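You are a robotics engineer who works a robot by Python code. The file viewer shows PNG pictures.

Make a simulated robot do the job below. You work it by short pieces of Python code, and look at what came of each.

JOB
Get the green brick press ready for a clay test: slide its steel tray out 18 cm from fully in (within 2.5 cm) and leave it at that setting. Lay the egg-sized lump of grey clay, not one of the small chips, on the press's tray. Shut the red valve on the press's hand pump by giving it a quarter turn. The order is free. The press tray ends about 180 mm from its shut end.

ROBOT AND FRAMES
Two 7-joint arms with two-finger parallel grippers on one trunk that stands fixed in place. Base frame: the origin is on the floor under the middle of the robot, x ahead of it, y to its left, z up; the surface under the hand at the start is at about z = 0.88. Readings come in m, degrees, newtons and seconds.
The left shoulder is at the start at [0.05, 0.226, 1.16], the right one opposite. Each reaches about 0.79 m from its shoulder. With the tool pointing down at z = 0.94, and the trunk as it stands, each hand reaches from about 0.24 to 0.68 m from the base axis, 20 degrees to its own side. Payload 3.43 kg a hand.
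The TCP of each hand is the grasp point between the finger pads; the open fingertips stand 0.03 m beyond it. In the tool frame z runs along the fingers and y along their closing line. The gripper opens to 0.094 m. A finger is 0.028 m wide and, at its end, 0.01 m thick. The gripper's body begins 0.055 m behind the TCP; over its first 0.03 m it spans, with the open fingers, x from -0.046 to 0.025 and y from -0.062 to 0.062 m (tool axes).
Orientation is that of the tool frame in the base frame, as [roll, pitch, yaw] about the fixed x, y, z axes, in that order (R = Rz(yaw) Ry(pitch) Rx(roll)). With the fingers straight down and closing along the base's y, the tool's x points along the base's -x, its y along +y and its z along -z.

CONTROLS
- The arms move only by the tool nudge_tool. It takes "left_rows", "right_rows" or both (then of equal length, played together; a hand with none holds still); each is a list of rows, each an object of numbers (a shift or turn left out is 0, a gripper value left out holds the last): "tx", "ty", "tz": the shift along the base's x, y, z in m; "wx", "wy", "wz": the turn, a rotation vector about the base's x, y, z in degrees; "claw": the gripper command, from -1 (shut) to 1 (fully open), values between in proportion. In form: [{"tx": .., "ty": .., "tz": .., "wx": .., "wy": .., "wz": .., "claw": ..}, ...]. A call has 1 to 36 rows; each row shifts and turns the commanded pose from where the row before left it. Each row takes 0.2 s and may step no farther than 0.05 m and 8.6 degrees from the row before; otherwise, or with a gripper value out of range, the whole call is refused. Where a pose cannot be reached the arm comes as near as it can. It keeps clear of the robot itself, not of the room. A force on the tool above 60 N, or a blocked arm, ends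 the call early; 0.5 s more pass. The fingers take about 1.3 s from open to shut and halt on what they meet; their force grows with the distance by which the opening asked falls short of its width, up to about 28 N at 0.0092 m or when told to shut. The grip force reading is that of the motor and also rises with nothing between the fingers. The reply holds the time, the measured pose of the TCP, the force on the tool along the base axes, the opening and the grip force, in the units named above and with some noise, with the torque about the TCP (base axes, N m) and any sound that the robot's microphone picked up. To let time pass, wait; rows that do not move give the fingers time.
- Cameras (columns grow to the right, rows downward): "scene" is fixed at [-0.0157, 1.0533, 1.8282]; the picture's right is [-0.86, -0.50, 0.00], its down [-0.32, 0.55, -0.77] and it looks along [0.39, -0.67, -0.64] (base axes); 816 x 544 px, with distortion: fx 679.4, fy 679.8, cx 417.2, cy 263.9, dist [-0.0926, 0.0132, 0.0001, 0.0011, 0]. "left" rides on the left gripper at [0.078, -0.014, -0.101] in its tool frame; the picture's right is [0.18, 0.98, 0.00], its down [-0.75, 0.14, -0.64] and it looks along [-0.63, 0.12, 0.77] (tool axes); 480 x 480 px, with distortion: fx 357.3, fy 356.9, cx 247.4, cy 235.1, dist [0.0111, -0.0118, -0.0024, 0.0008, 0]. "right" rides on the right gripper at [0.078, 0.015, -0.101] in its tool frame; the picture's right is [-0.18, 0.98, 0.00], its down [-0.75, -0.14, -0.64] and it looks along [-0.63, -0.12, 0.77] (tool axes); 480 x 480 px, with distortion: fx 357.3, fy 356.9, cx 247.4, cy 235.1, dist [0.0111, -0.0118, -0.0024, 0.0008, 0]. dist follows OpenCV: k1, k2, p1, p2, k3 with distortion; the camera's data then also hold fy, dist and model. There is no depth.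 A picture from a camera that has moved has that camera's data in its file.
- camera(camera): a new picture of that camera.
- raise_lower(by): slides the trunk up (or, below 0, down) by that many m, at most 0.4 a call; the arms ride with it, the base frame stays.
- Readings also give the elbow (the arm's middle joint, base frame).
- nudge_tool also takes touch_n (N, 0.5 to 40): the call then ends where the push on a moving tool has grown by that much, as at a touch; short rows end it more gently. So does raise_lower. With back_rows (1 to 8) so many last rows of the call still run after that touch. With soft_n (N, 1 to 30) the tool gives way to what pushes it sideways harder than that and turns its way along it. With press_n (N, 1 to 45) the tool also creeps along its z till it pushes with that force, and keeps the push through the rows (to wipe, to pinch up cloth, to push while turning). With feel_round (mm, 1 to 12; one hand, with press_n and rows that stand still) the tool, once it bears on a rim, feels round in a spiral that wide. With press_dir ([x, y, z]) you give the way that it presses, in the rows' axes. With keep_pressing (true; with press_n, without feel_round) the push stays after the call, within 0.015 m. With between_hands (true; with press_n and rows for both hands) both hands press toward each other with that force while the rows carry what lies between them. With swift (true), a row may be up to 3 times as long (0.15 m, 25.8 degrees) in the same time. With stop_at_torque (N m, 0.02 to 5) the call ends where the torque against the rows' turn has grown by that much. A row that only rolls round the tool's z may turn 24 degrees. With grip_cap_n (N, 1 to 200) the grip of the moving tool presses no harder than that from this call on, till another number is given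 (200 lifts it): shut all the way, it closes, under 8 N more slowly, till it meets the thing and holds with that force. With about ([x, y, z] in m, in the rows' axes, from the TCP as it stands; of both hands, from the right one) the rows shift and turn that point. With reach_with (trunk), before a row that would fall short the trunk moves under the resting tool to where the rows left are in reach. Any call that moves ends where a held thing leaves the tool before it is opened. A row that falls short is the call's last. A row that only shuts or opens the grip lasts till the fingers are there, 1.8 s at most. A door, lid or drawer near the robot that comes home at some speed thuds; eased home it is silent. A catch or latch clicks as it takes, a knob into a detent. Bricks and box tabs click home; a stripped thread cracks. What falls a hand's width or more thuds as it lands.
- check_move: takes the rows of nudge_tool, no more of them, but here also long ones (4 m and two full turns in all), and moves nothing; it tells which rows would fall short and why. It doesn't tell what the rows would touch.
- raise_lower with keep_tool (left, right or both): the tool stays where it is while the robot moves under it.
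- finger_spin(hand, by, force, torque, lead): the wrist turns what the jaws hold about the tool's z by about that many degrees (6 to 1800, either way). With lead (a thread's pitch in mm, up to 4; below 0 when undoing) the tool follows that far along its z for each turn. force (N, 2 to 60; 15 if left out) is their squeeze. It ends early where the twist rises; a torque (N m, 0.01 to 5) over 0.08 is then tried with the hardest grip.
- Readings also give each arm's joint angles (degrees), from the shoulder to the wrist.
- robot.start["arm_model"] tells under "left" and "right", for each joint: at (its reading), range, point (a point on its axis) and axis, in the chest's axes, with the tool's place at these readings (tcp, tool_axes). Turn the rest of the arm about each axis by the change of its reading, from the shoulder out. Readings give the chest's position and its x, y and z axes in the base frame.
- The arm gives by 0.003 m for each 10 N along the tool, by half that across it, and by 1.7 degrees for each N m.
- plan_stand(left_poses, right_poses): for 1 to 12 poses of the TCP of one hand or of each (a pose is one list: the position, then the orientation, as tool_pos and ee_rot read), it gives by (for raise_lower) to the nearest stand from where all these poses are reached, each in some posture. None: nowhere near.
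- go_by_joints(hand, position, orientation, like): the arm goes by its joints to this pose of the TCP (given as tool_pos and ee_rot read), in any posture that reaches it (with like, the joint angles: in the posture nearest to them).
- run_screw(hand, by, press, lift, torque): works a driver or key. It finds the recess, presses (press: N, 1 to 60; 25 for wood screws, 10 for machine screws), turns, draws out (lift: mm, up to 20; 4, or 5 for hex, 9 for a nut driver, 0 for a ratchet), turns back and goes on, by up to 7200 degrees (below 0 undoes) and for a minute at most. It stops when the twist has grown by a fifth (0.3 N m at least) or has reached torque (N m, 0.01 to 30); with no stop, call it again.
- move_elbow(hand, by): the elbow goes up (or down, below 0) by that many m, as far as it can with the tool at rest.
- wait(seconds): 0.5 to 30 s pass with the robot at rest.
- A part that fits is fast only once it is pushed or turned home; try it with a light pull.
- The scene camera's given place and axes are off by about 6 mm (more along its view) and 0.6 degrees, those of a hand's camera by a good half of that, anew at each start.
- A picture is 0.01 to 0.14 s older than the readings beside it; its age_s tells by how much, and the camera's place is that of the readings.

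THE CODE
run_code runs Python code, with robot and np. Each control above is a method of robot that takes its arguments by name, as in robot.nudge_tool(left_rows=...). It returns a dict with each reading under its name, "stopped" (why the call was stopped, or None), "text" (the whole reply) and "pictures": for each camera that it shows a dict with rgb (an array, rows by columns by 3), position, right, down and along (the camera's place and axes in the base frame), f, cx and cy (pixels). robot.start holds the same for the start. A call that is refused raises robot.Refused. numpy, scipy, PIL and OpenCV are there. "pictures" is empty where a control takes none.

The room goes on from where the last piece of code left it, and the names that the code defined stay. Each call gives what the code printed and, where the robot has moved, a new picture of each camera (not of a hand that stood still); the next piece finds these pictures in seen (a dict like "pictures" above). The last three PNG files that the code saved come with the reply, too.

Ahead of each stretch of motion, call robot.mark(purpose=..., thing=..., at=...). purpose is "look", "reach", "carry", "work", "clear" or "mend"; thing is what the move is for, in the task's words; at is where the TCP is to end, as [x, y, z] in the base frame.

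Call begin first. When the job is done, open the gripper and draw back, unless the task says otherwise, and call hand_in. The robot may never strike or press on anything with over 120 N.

Request:
begin()

```text
The code runs in /workdir/runs/start0.
clock: 0.0
left_tool_pos: [0.2856, 0.2931, 1.2029]
left_ee_rot: [-179.9, -0.1, 179.9]
left_wrist_force: [-0.6, -0.1, 0.3]
left_wrist_torque: [-0.02, 0.0, 0.03]
left_width: 0.0942
left_gripper_force: 0.0
left_joint angles: [1.0, 121.8, 33.5, 119.0, -45.2, 99.6, -137.5]
left_elbow: [0.0634, 0.4779, 1.3308]
right_tool_pos: [0.408, -0.0064, 1.1593]
right_ee_rot: [-180.0, -0.1, -179.9]
right_wrist_force: [-0.6, 0.4, -0.9]
right_wrist_torque: [-0.02, -0.01, 0.01]
right_width: 0.0942
right_gripper_force: 0.2
right_joint angles: [105.0, 12.3, -73.3, 86.7, -75.6, 110.1, -100.8]
right_elbow: [0.3393, -0.2686, 1.2403]
trunk travel left (down, up): [-0.188, 0.079]
chest position: [-0.0002, -0.0013, 1.1612]
chest axes: [[1.0, -0.0004, 0.0], [0.0004, 1.0, 0.0], [0.0, 0.0, 1.0]]
at 0 s; pictures: scene, right, left
```

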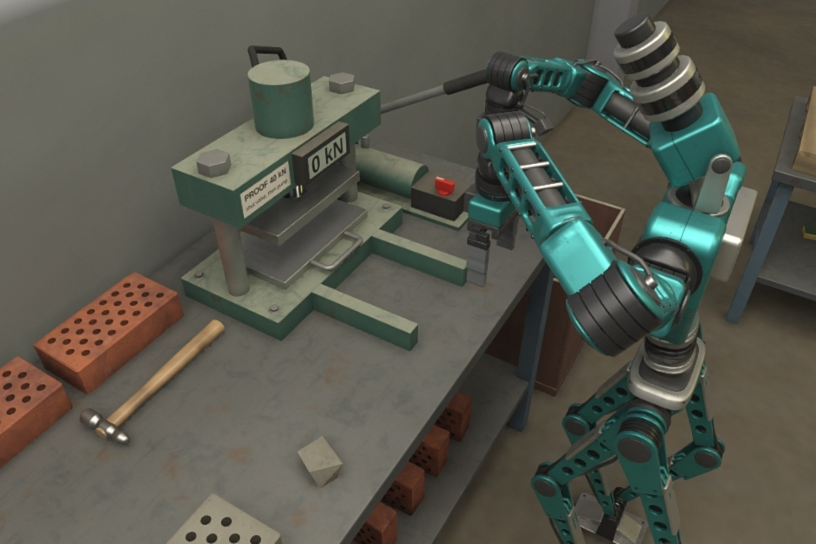

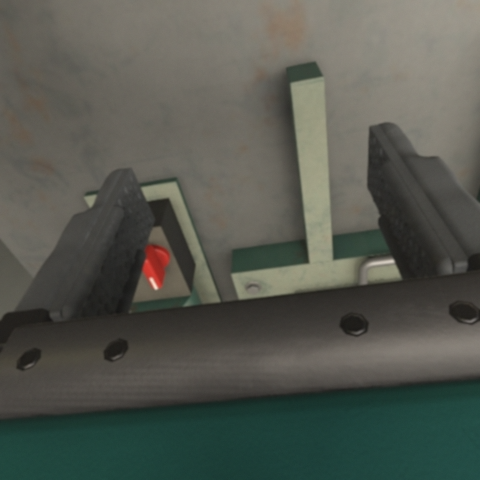

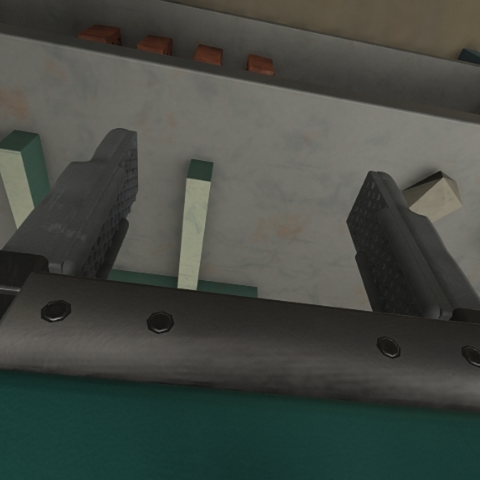

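```python
import cv2, json
from PIL import Image
S=robot.start
print(S.keys())
for k,p in S['pictures'].items():
    print(k,{a:(b if a!='rgb' else b.shape) for a,b in p.items()})
print(S['arm_model'])
def crop(p,box,scale,name,grid=True):
    im=p['rgb'] if isinstance(p,dict) else p
    x0,y0,x1,y1=box
    c=cv2.resize(im[y0:y1,x0:x1],None,fx=scale,fy=scale,interpolation=cv2.INTER_CUBIC)
    c=np.ascontiguousarray(c)
    if grid:
        step=20 if (x1-x0)>100 else 10
        for x in range((x0//step+1)*step,x1,step):
            X=int((x-x0+0.5)*scale); cv2.line(c,(X,0),(X,8),(255,255,0),1); cv2.putText(c,str(x),(X-12,20),cv2.FONT_HERSHEY_SIMPLEX,0.4,(255,255,0),1)
        for y in range((y0//step+1)*step,y1,step):
            Y=int((y-y0+0.5)*scale); cv2.line(c,(0,Y),(8,Y),(255,255,0),1); cv2.putText(c,str(y),(10,Y+4),cv2.FONT_HERSHEY_SIMPLEX,0.4,(255,255,0),1)
    Image.fromarray(c).save(name)
P0=S['pictures']
crop(P0['scene'],(220,120,500,370),4,'a.png')
crop(P0['scene'],(0,0,816,544),2,'b.png',False)
crop(P0['right'],(60,40,420,330),3,'c.png')
```

```text
dict_keys(['stopped', 'text', 'clock', 'left_tool_pos', 'left_ee_rot', 'left_wrist_force', 'left_wrist_torque', 'left_width', 'left_gripper_force', 'left_joint angles', 'left_elbow', 'right_tool_pos', 'right_ee_rot', 'right_wrist_force', 'right_wrist_torque', 'right_width', 'right_gripper_force', 'right_joint angles', 'right_elbow', 'trunk travel left (down, up)', 'chest position', 'chest axes', 'pictures', 'arm_model'])
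scene {'position': array([-0.0157,  1.0533,  1.8282]), 'right': array([-0.865 , -0.5017,  0.    ]), 'down': array([-0.3194,  0.5507, -0.7712]), 'along': array([ 0.3869, -0.6671, -0.6366]), 'f': 679.4, 'cx': 417.2, 'cy': 263.9, 'fy': 679.8, 'dist': array([-0.0926,  0.0132,  0.0001,  0.0011,  0.    ]), 'model': 'radial', 'age_s': 0.053, 'rgb': (544, 816, 3)}
right {'position': array([0.3323, 0.0087, 1.2595]), 'right': array([0.1854, 0.9827, 0.0012]), 'down': array([ 0.7533, -0.1429,  0.6419]), 'along': array([ 0.6311, -0.118 , -0.7667]), 'f': 357.3, 'cx': 247.4, 'cy': 235.1, 'fy': 356.9, 'dist': array([ 0.0111, -0.0118, -0.0024,  0.0008,  0.    ]), 'model': 'radial', 'age_s': 0.045, 'rgb': (480, 480, 3)}
left {'position': array([0.209 , 0.2797, 1.3035]), 'right': array([-1.843e-01,  9.829e-01,  8.000e-04]), 'down': array([0.7546, 0.1409, 0.6408]), 'along': array([ 0.6297,  0.1187, -0.7677]), 'f': 357.3, 'cx': 247.4, 'cy': 235.1, 'fy': 356.9, 'dist': array([ 0.0111, -0.0118, -0.0024,  0.0008,  0.    ]), 'model': 'radial', 'age_s': 0.028, 'rgb': (480, 480, 3)}
{'left': {'at': [1.01, 121.8, 33.47, 118.99, -45.17, 99.63, -137.5], 'range': [[-66.0, 170.0], [-23.0, 147.0], [-147.0, 147.0], [2.0, 144.0], [-164.0, 164.0], [-115.0, 115.0], [-172.0, 172.0]], 'point': [[0.05, 0.1612, 0.0], [0.05, 0.2256, 0.0], [0.0492, 0.3031, 0.048], [0.0637, 0.478, 0.1697], [0.1399, 0.4274, 0.1994], [0.2852, 0.2942, 0.2328], [0.2852, 0.2942, 0.1778]], 'axis': [[0.0, -1.0, 0.0], [0.9998, 0.0, 0.0175], [0.0092, -0.8499, -0.5268], [0.5638, 0.4396, -0.6992], [-0.7269, 0.6661, -0.1674], [0.6756, 0.7373, 0.0], [-0.0001, 0.0001, 1.0]], 'slides': [False, False, False, False, False, False, False], 'tcp': [0.2853, 0.2942, 0.0428], 'tool_axes': [[-1.0, 0.0001, -0.0001], [0.0001, 1.0, -0.0001], [0.0001, -0.0001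, -1.0]]}, 'right': {'at': [104.98, 12.25, -73.3, 86.75, -75.62, 110.1, -100.77], 'range': [[-66.0, 170.0], [-23.0, 147.0], [-147.0, 147.0], [2.0, 144.0], [-164.0, 164.0], [-115.0, 115.0], [-172.0, 172.0]], 'point': [[0.05, -0.1612, 0.0], [0.05, -0.2256, 0.0], [0.136, -0.245, 0.023], [0.3392, -0.2714, 0.0834], [0.3744, -0.1899, 0.1204], [0.4095, -0.0055, 0.1891], [0.4095, -0.0055, 0.1341]], 'axis': [[0.0, -1.0, 0.0], [0.2585, 0.0, -0.966], [0.944, -0.2122, 0.2526], [-0.3065, -0.2808, 0.9095], [0.1755, 0.9224, 0.344], [-0.9824, 0.187, -0.0003], [0.0004, 0.0002, -1.0]], 'slides': [False, False, False, False, False, False, False], 'tcp': [0.4096, -0.0054, -0.0009], 'tool_axes': [[-1.0, 0.0001, -0.0004], [0.0001, 1.0, 0.0002], [0.0004, 0.0002, -1.0]]}}
at 0 s; pictures: a.png, b.png, c.png
```

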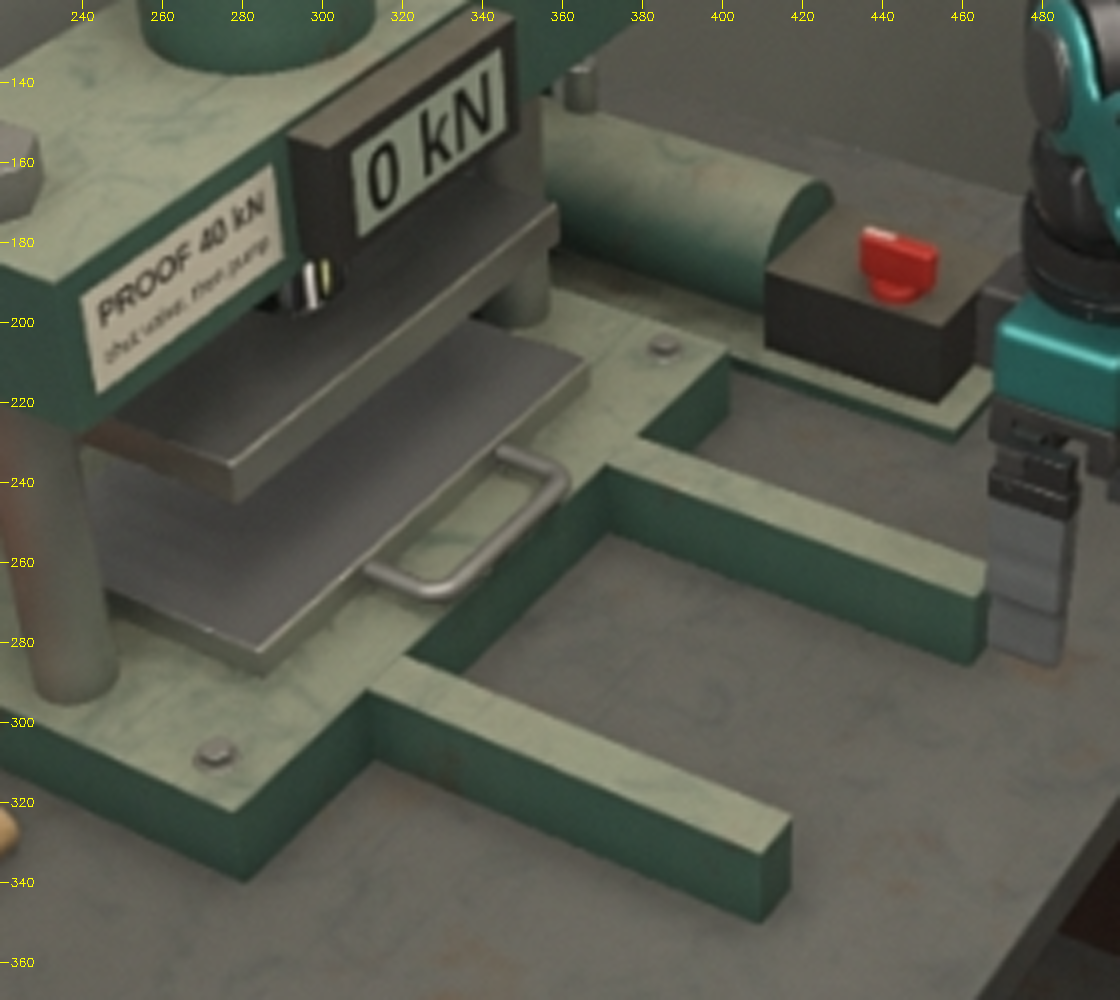

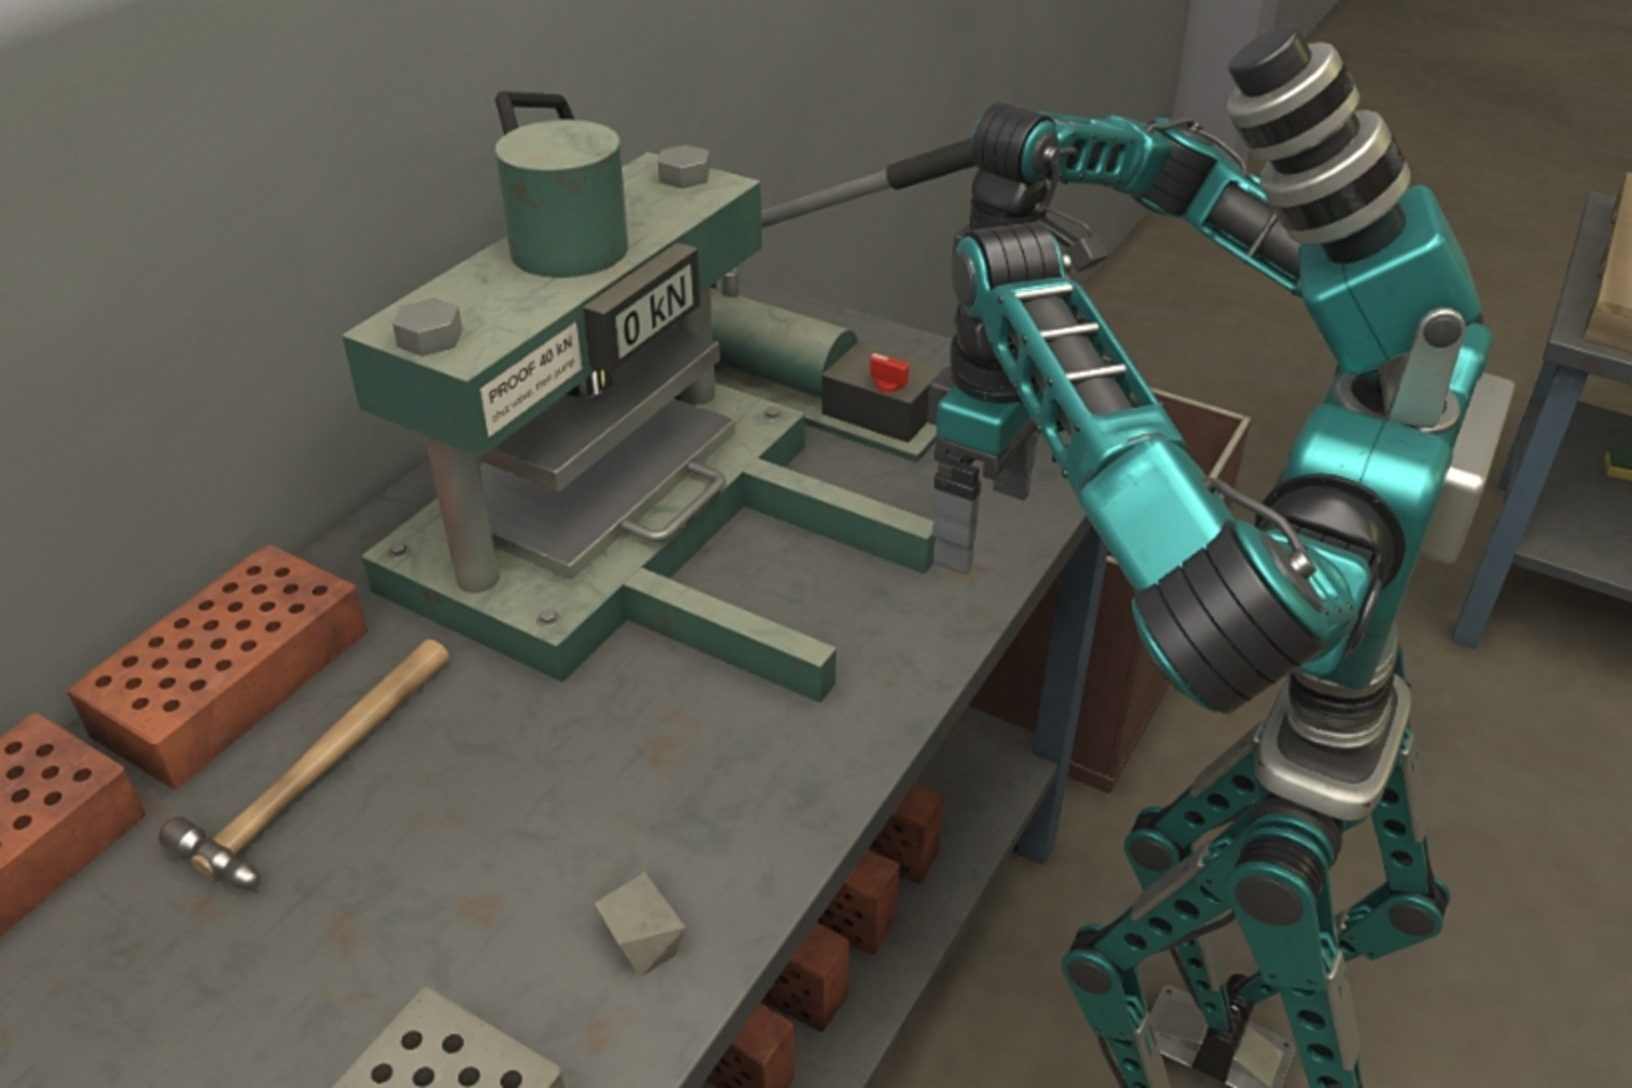

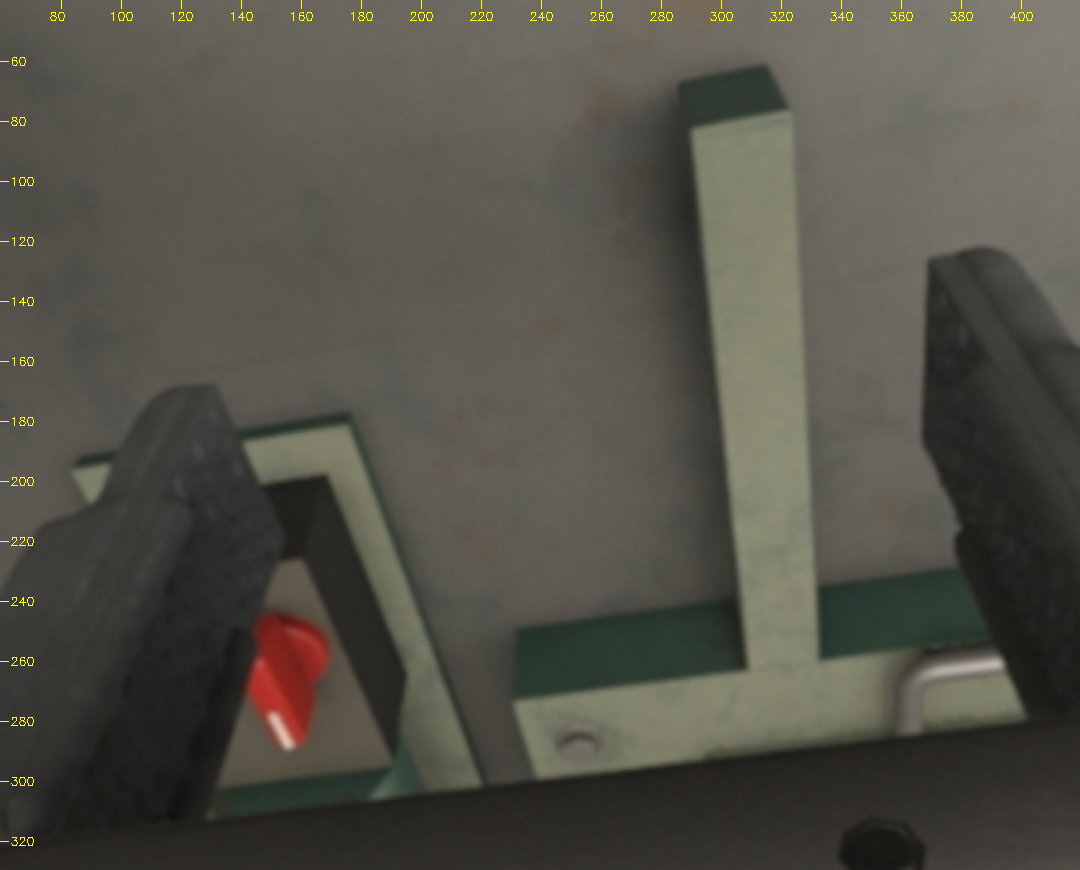

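```python
def Kof(p): return np.array([[p['f'],0,p['cx']],[0,p['fy'],p['cy']],[0,0,1.]])
def Rof(p):
    R=np.array([p['right'],p['down'],p['along']],float)
    u,_,vt=np.linalg.svd(R); return u@vt
def ray(p,uv):
    n=cv2.undistortPoints(np.array([[uv]],float),Kof(p),np.array(p['dist'],float))[0,0]
    d=Rof(p).T@np.array([n[0],n[1],1.]); return np.array(p['position'],float),d/np.linalg.norm(d)
def onz(p,uv,z):
    o,d=ray(p,uv); return o+d*(z-o[2])/d[2]
def proj(p,X):
    X=np.atleast_2d(np.array(X,float)); R=Rof(p)
    Xc=(X-np.array(p['position']))@R.T
    return cv2.projectPoints(Xc,np.zeros(3),np.zeros(3),Kof(p),np.array(p['dist'],float))[0][:,0]
def tri(*obs):
    A=np.zeros((3,3));b=np.zeros(3);rs=[]
    for p,uv in obs:
        o,d=ray(p,uv);M=np.eye(3)-np.outer(d,d);A+=M;b+=M@o;rs.append((o,M))
    X=np.linalg.solve(A,b)
    return X.round(4),[round(float(np.linalg.norm(M@(X-o))),4) for o,M in rs]
np.set_printoptions(precision=4,suppress=True)
sc,rc,lc=P0['scene'],P0['right'],P0['left']
print('bolt R',tri((sc,(385.5,205.5)),(rc,(252,288))))
print('base corner R top',tri((sc,(401.5,206.5)),(rc,(230.5,273.5))))
print('rail R root left top',tri((sc,(371.5,235)),(rc,(332.5,259.5))))
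print('rail R root right top',tri((sc,(379,228)),(rc,(308.5,262.5))))
print('rail R tip left top',tri((sc,(463.5,268.5)),(rc,(323,76))))
print('rail R tip left bot',tri((sc,(462,285.5)),(rc,(315,61))))
print('valve white tip',tri((sc,(436,177)),(rc,(156,289))))
print('block near-left top',tri((sc,(454.5,200.5)),(rc,(160.5,226))))
print('plate near-left top',tri((sc,(458,227)),(rc,(176,181))))
print('handle R corner',tri((sc,(360,239)),(rc,(365,265))))
for n,uv in dict(railLtipLbot=(410,350),railLtipRbot=(417,342),baseLbot=(280.5,340),railRtipLbot=(462,285.5)).items(): print(n,onz(sc,uv,0.88))
crop(sc,(280,420,360,500),10,'a.png')
crop(lc,(380,150,480,250),8,'b.png')
crop(lc,(0,110,280,320),4,'c.png')
```

```text
bolt R (array([ 0.715 , -0.0562,  0.9134]), [0.0009, 0.0009])
base corner R top (array([ 0.687 , -0.082 ,  0.9055]), [0.0016, 0.0016])
rail R root left top (array([0.6788, 0.0593, 0.9146]), [0.0003, 0.0003])
rail R root right top (array([0.6794, 0.0275, 0.9135]), [0.0004, 0.0004])
rail R tip left top (array([0.4458, 0.0593, 0.9132]), [0.0027, 0.0027])
rail R tip left bot (array([0.4461, 0.0592, 0.8651]), [0.0037, 0.0037])
valve white tip (array([ 0.6402, -0.1644,  0.9596]), [0.0031, 0.0031])
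block near-left top (array([ 0.5764, -0.1434,  0.9225]), [0.0001, 0.0001])
plate near-left top (array([ 0.5542, -0.1257,  0.8633]), [0.0015, 0.0015])
handle R corner (array([0.6827, 0.0984, 0.9281]), [0.0006, 0.0006])
railLtipLbot [0.4434 0.2891 0.88  ]
railLtipRbot [0.4424 0.2642 0.88  ]
baseLbot [0.6738 0.3932 0.88  ]
railRtipLbot [0.4428 0.0742 0.88  ]
at 0 s; pictures: a.png, b.png, c.png
```

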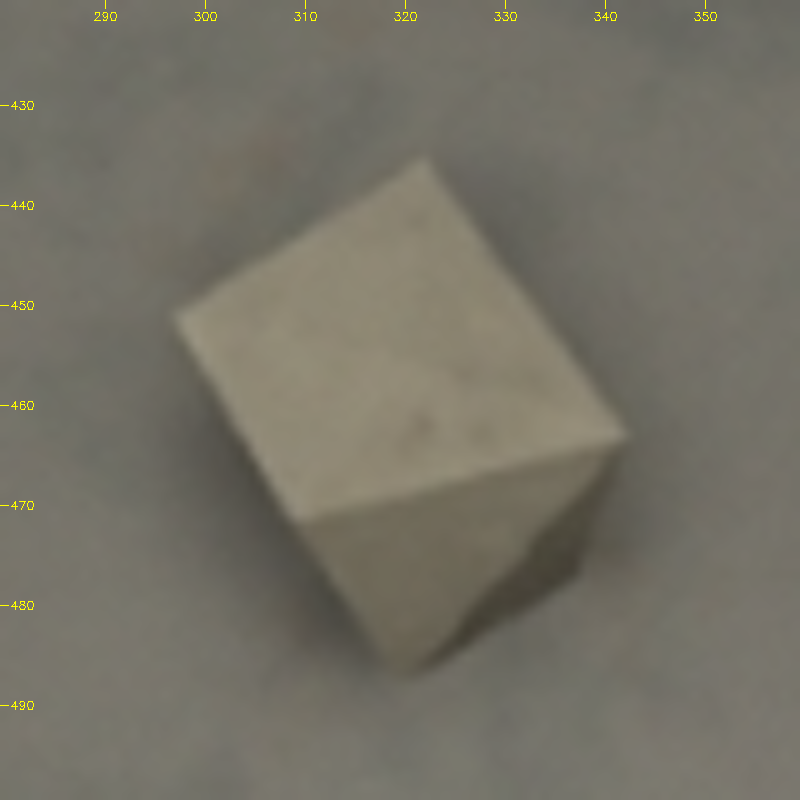

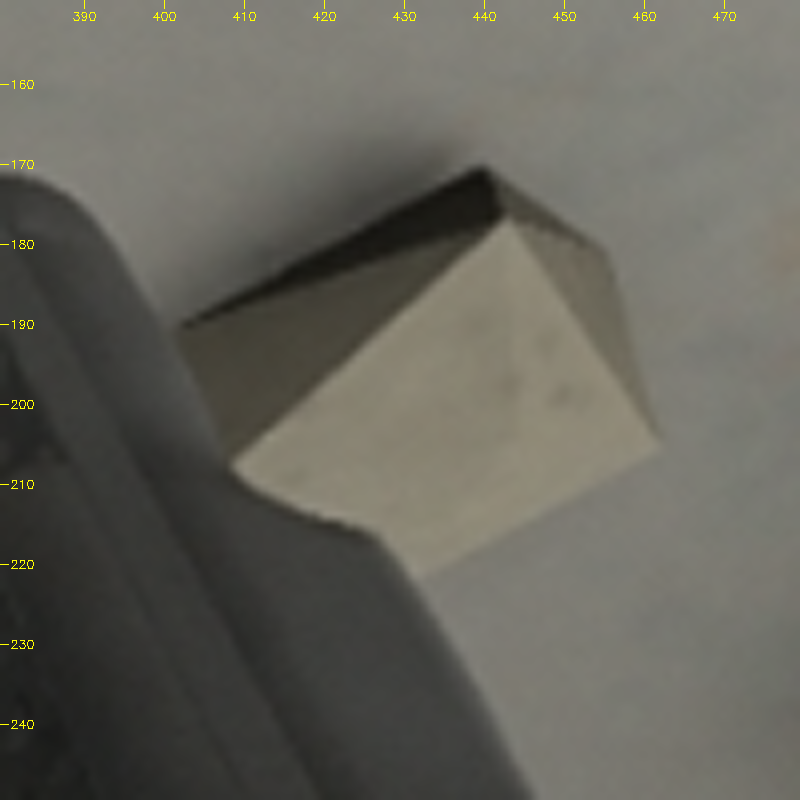

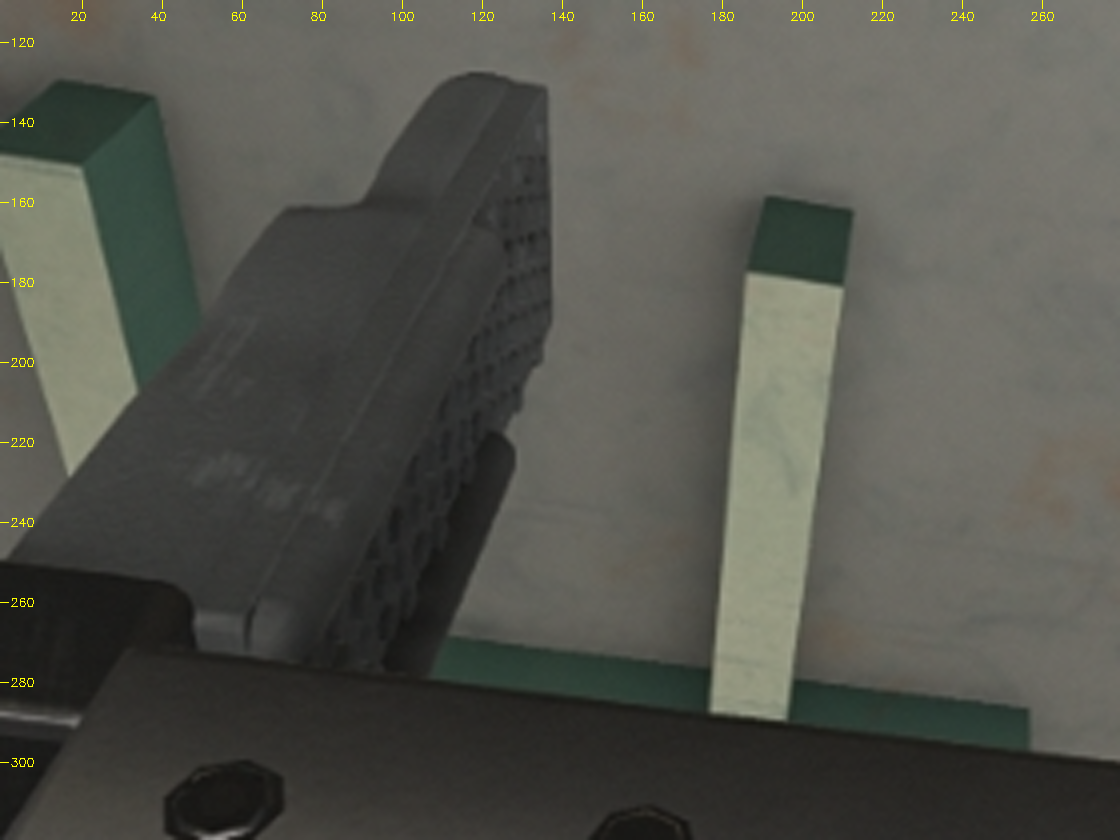

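```python
print('rail L tip left top',tri((sc,(410.3,332.5)),(lc,(210,180.7))))
print('rail L tip right top',tri((sc,(417.3,324)),(lc,(186,177.3))))
print('rail L tip left bot',tri((sc,(410,350)),(lc,(212.7,162))))
print('rail R tip left top',tri((sc,(463.5,268.5)),(lc,(20,151))), tri((rc,(323,76)),(lc,(20,151))))
print('rail R tip left bot',tri((sc,(462,285.5)),(lc,(38.5,133.5))), tri((rc,(315,61)),(lc,(38.5,133.5))))
print('base L bot',tri((sc,(280.5,340)),(lc,(256.7,286.5))))
print('lump A',tri((sc,(342.3,463)),(lc,(443,176.5))))
print('lump B',tri((sc,(309.3,471.7)),(lc,(462.3,205))))
print('lump C',tri((sc,(322,435.2)),(lc,(407,209))))
print('lump D',tri((sc,(320,487.5)),(lc,(455.5,181))))
print('lump E',tri((sc,(337.3,477)),(lc,(440,170))))
for n,uv in dict(trayFL=(284.5,282),trayFR=(366,209.5),hL0=(311,261.5),hL1=(329,267.5),hR0=(344,232),hR1=(360,239),hmid=(346,253)).items(): print(n,onz(sc,uv,0.93),onz(sc,uv,0.925))
crop(sc,(300,215,380,285),12,'a.png')
crop(sc,(400,150,480,235),12,'b.png')
crop(sc,(160,30,520,250),4,'c.png')
```

```text
rail L tip left top (array([0.4495, 0.2772, 0.9137]), [0.0001, 0.0001])
rail L tip right top (array([0.4522, 0.2469, 0.9095]), [0.0006, 0.0006])
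rail L tip left bot (array([0.4503, 0.277 , 0.8648]), [0.0004, 0.0004])
rail R tip left top (array([0.4564, 0.0451, 0.9019]), [0.0018, 0.0018]) (array([0.4412, 0.0579, 0.9259]), [0.0022, 0.0022])
rail R tip left bot (array([0.4571, 0.045 , 0.8522]), [0.0008, 0.0008]) (array([0.441 , 0.0578, 0.8784]), [0.0024, 0.0024])
base L bot (array([0.6816, 0.3856, 0.8689]), [0.0002, 0.0002])
lump A (array([0.3994, 0.5725, 0.9002]), [0.0021, 0.0021])
lump B (array([0.4316, 0.616 , 0.9076]), [0.002, 0.002])
lump C (array([0.455 , 0.5483, 0.9047]), [0.0037, 0.0037])
lump D (array([0.4163, 0.6139, 0.872 ]), [0.0023, 0.0023])
lump E (array([0.404 , 0.5837, 0.8717]), [0.0021, 0.0021])
trayFL [0.7333 0.2962 0.93  ] [0.7375 0.292  0.925 ]
trayFR [0.7309 0.0011 0.93  ] [ 0.735  -0.0048  0.925 ]
hL0 [0.7263 0.2167 0.93  ] [0.7304 0.212  0.925 ]
hL1 [0.6821 0.2137 0.93  ] [0.686 0.209 0.925]
hR0 [0.7253 0.0975 0.93  ] [0.7294 0.0922 0.925 ]
hR1 [0.6805 0.1009 0.93  ] [0.6844 0.0956 0.925 ]
hmid [0.679  0.1564 0.93  ] [0.6829 0.1515 0.925 ]
at 0 s; pictures: a.png, b.png, c.png
```

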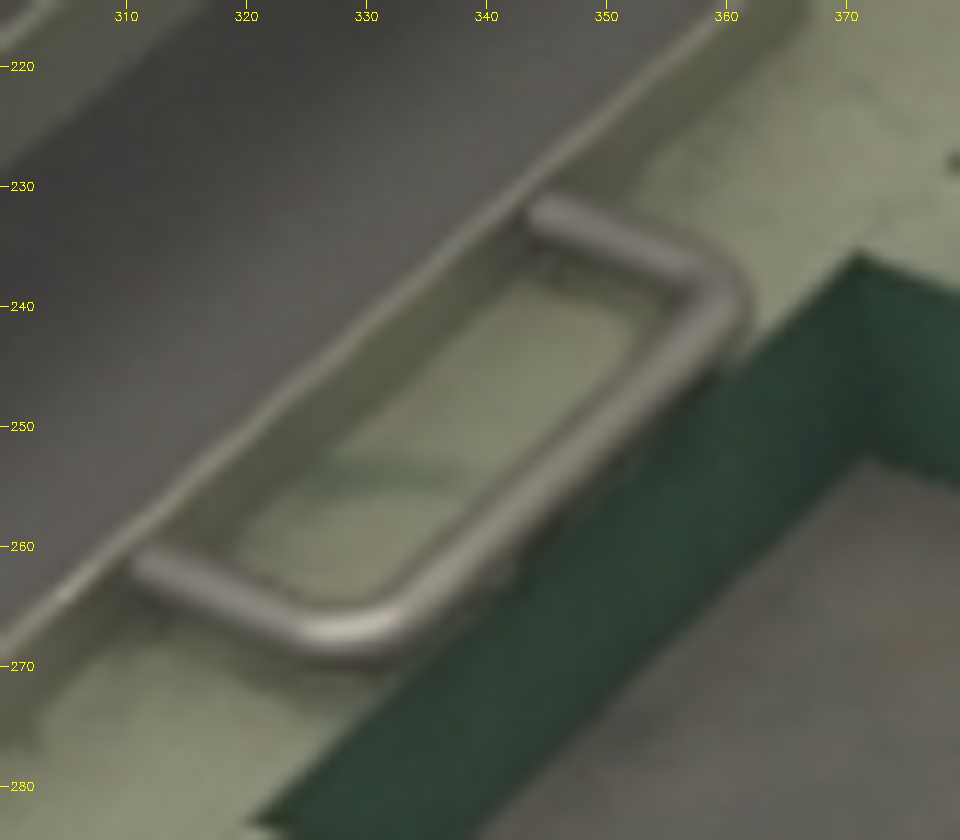

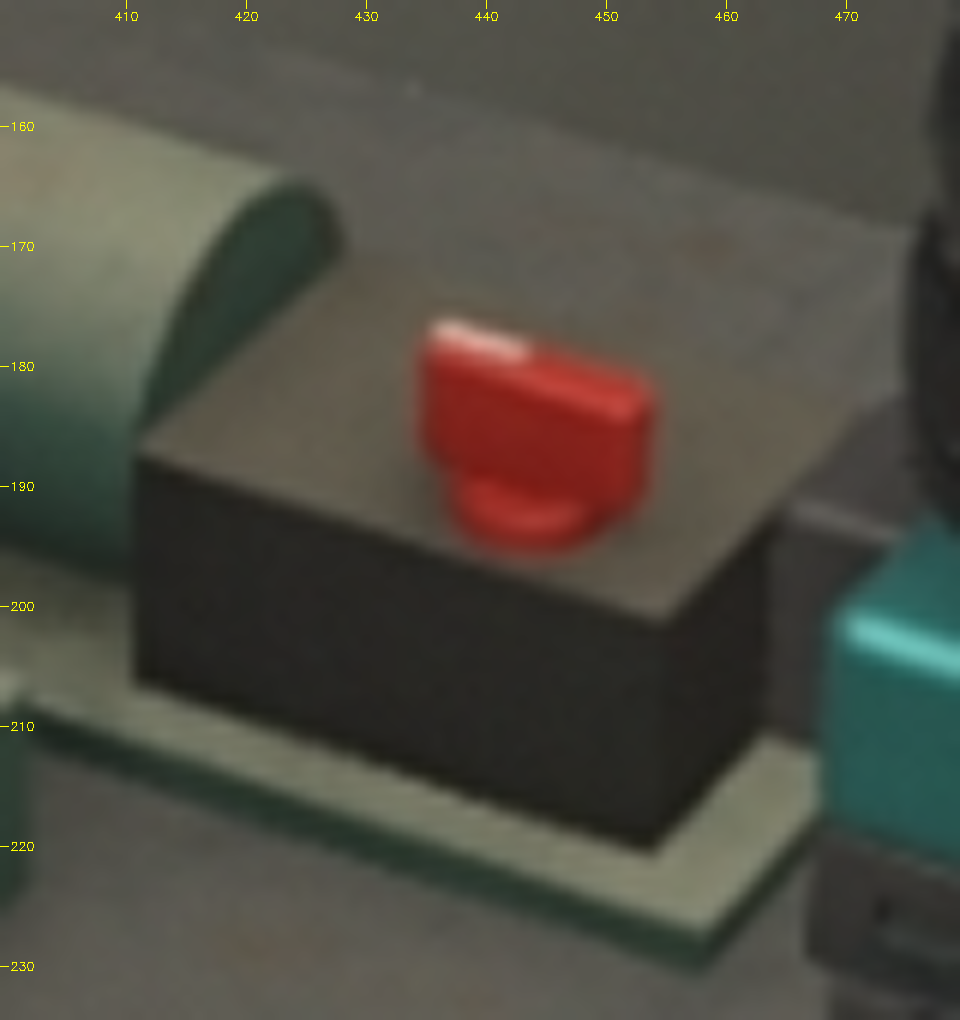

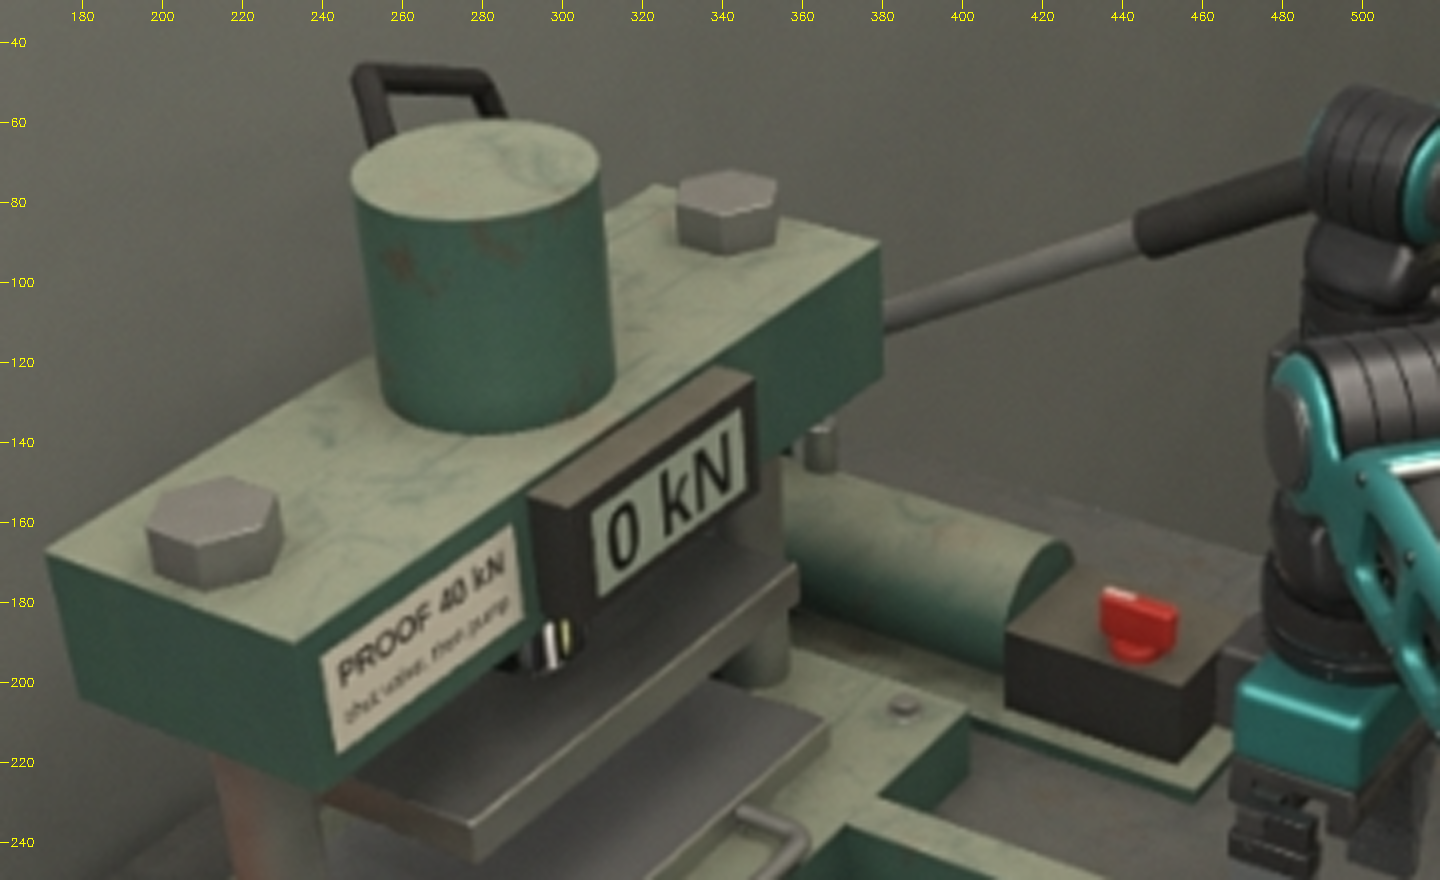

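```python
def onpl(p,uv,ax,v):
    o,d=ray(p,uv); return o+d*(v-o[ax])/d[ax]
for n,uv in dict(beamFLtop=(233,190),beamFLbot=(239,227),beamBLtop=(171,167),baseFLtop=(278,322),baseBLtop=(181,277)).items(): print(n,onpl(sc,uv,1,0.386))
for n,uv in dict(beamFRtop=(379.5,89.5),beamFRbot=(380,123),dispRtopback=(339,121),dispLtopback=(291,153)).items(): print(n,onpl(sc,uv,0,0.735))
for n,uv in dict(dispRtop=(348,124),dispLtop=(301,156),dispLbot=(305,184)).items(): print(n,onpl(sc,uv,0,0.715))
for n,uv in dict(platFL=(278,235),platFLb=(278.5,244.5),platFR=(358,170)).items(): print(n,onpl(sc,uv,0,0.735))
for y in (-0.17,-0.19,-0.22,-0.3):
    print(y,[onpl(sc,uv,1,y) for uv in [(364.5,146),(381,108),(445,88),(487,75)]])
for n,uv in dict(b1=(454.5,200.5),b2=(410.5,187),b3=(471,183),b4=(428,170.5),knobbase=(443.5,192.5)).items(): print(n,onz(sc,uv,0.9225),onz(sc,uv,0.935))
crop(sc,(455,170,535,295),8,'a.png')
```

```text
beamFLtop [0.7289 0.386  1.2041]
beamFLbot [0.7324 0.386  1.1257]
beamBLtop [0.8764 0.386  1.205 ]
baseFLtop [0.679  0.386  0.9201]
baseBLtop [0.9374 0.386  0.9218]
beamFRtop [ 0.735  -0.0794  1.194 ]
beamFRbot [ 0.735  -0.0766  1.1149]
dispRtopback [0.735  0.0714 1.1872]
dispLtopback [0.735  0.2244 1.1912]
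dispRtop [0.715  0.0689 1.1846]
dispLtop [0.715  0.2205 1.1886]
dispLbot [0.715  0.2187 1.1265]
platFL [0.735  0.2913 1.045 ]
platFLb [0.735  0.2941 1.0238]
platFR [0.735  0.017  1.0434]
-0.17 [array([ 0.846 , -0.17  ,  0.9792]), array([ 0.7927, -0.17  ,  1.0966]), array([ 0.6239, -0.17  ,  1.1868]), array([ 0.5262, -0.17  ,  1.239 ])]
-0.19 [array([ 0.86  , -0.19  ,  0.9653]), array([ 0.8059, -0.19  ,  1.0846]), array([ 0.6343, -0.19  ,  1.1763]), array([ 0.5351, -0.19  ,  1.2294])]
-0.22 [array([ 0.8812, -0.22  ,  0.9445]), array([ 0.8257, -0.22  ,  1.0667]), array([ 0.65  , -0.22  ,  1.1606]), array([ 0.5484, -0.22  ,  1.215 ])]
-0.3 [array([ 0.9375, -0.3   ,  0.889 ]), array([ 0.8786, -0.3   ,  1.0189]), array([ 0.6918, -0.3   ,  1.1186]), array([ 0.5838, -0.3   ,  1.1764])]
b1 [ 0.5765 -0.1435  0.9225] [ 0.5684 -0.127   0.935 ]
b2 [ 0.696  -0.1414  0.9225] [ 0.6862 -0.1249  0.935 ]
b3 [ 0.5769 -0.2313  0.9225] [ 0.5687 -0.2136  0.935 ]
b4 [ 0.6965 -0.2287  0.9225] [ 0.6866 -0.211   0.935 ]
knobbase [ 0.6152 -0.1604  0.9225] [ 0.6065 -0.1437  0.935 ]
at 0 s; pictures: a.png
```

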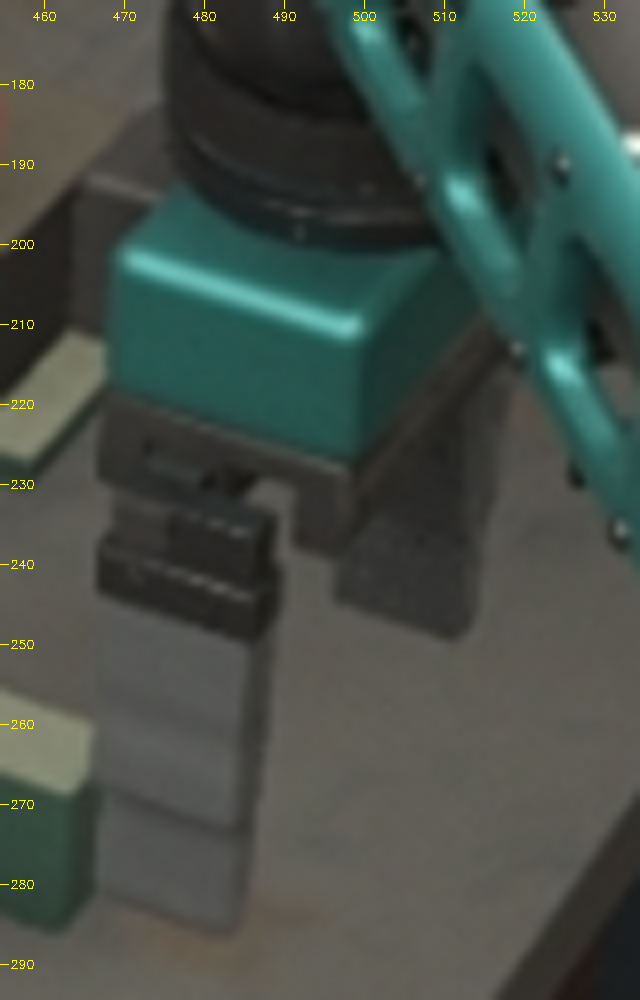

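```python
from scipy.spatial.transform import Rotation as Ro
def Rrpy(e): return Ro.from_euler('xyz',e,degrees=True).as_matrix()
def rpy(R): return Ro.from_matrix(R).as_euler('xyz',degrees=True)
def rv(v): return Ro.from_rotvec(np.array(v,float),degrees=True).as_matrix()
for h in ('left','right'):
    T=np.array(S[h+'_tool_pos']);R=Rrpy(S[h+'_ee_rot'])
    pts=np.array([[sx*0.014,sy*0.047,0.03] for sy in(-1,1) for sx in (1,-1)])
    print(h,proj(P0[h],T+pts@R.T)); print(proj(sc,T+pts@R.T))
    pts=np.array([[sx*0.014,sy*0.057,0.03] for sy in(-1,1) for sx in (1,-1)])
    print(proj(sc,T+pts@R.T))
crop(lc,(320,150,440,270),8,'a.png')
crop(lc,(70,110,190,230),8,'b.png')
def seg(p0,R0,p1,R1,n=None,claw=None,vmax=0.035,wmax=7.5,ease=True):
    d=np.array(p1,float)-np.array(p0,float); w=Ro.from_matrix(R1@R0.T).as_rotvec(degrees=True)
    if n is None: n=int(np.ceil(max(np.linalg.norm(d)/vmax,np.linalg.norm(w)/wmax,1)))
    rows=[]
    for i in range(n):
        r=dict(zip(['tx','ty','tz','wx','wy','wz'],map(float,np.r_[d,w]/n)))
        if claw is not None: r['claw']=claw
        rows.append(r)
    return rows
Rdown=Rrpy([180,0,180])
pl=np.array(S['left_tool_pos']);Rl=Rrpy(S['left_ee_rot'])
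for yaw in (90,-90):
    Rg=rv([0,-32,0])@rv([0,0,yaw])@Rdown
    print(yaw,Rg,rpy(Rg))
    g=np.array([0.668,0.155,0.948])
    rows=seg(pl,Rl,g-0.09*Rg[:,2],Rg)+seg(g-0.09*Rg[:,2],Rg,g,Rg)+seg(g,Rg,g-[0.18,0,0],Rg)
    print(len(rows),robot.check_move(left_rows=rows))
```

```text
left [[129.3718 126.0775]
 [130.9486 188.0331]
 [363.7476 166.8776]
 [339.7723 220.138 ]]
[[516.7726 244.1969]
 [500.5741 238.7584]
 [491.0812 278.0132]
 [474.1275 271.888 ]]
[[519.3234 240.8355]
 [503.2027 235.4629]
 [488.1528 281.8631]
 [471.1163 275.6571]]
right [[125.5072 165.9754]
 [150.2303 219.4743]
 [360.635  124.0695]
 [359.6346 186.4898]]
[[518.5322 162.2728]
 [505.6127 158.6098]
 [498.7313 184.6023]
 [485.3188 180.5806]]
[[520.5251 160.0254]
 [507.6565 156.3976]
 [496.5045 187.1133]
 [483.0382 183.0502]]
90 [[-0.     -0.848   0.5299]
 [-1.      0.      0.    ]
 [-0.     -0.5299 -0.848 ]] [-148.    0.  -90.]
22 {'stopped': None, 'text': 'left hand would fall short: row 13, 14, 15, 16 (row 13: joint 1, 2 at its end (1 is at the shoulder); short by 0.03 m and 7.0 degrees; another posture of the arm reaches the last pose; with reach_with the robot looks for a place from which the rows are in reach)', 'left hand would fall short': 'row 13, 14, 15, 16 (row 13: joint 1, 2 at its end (1 is at the shoulder); short by 0.03 m and 7.0 degrees; another posture of the arm reaches the last pose; with reach_with the robot looks for a place from which the rows are in reach)', 'pictures': {}}
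-90 [[-0.      0.848   0.5299]
 [ 1.      0.      0.    ]
 [-0.      0.5299 -0.848 ]] [148.   0.  90.]
22 {'stopped': None, 'text': 'left hand would fall short: row 8, 9, 10, 11, 12, 13 (row 8: joint 1, 7 at its end (1 is at the shoulder); short by 0.011 m and 3.0 degrees; another posture of the arm reaches the last pose; with reach_with the robot looks for a place from which the rows are in reach)', 'left hand would fall short': 'row 8, 9, 10, 11, 12, 13 (row 8: joint 1, 7 at its end (1 is at the shoulder); short by 0.011 m and 3.0 degrees; another posture of the arm reaches the last pose; with reach_with the robot looks for a place from which the rows are in reach)', 'pictures': {}}
at 0 s; pictures: scene, a.png, b.png
```

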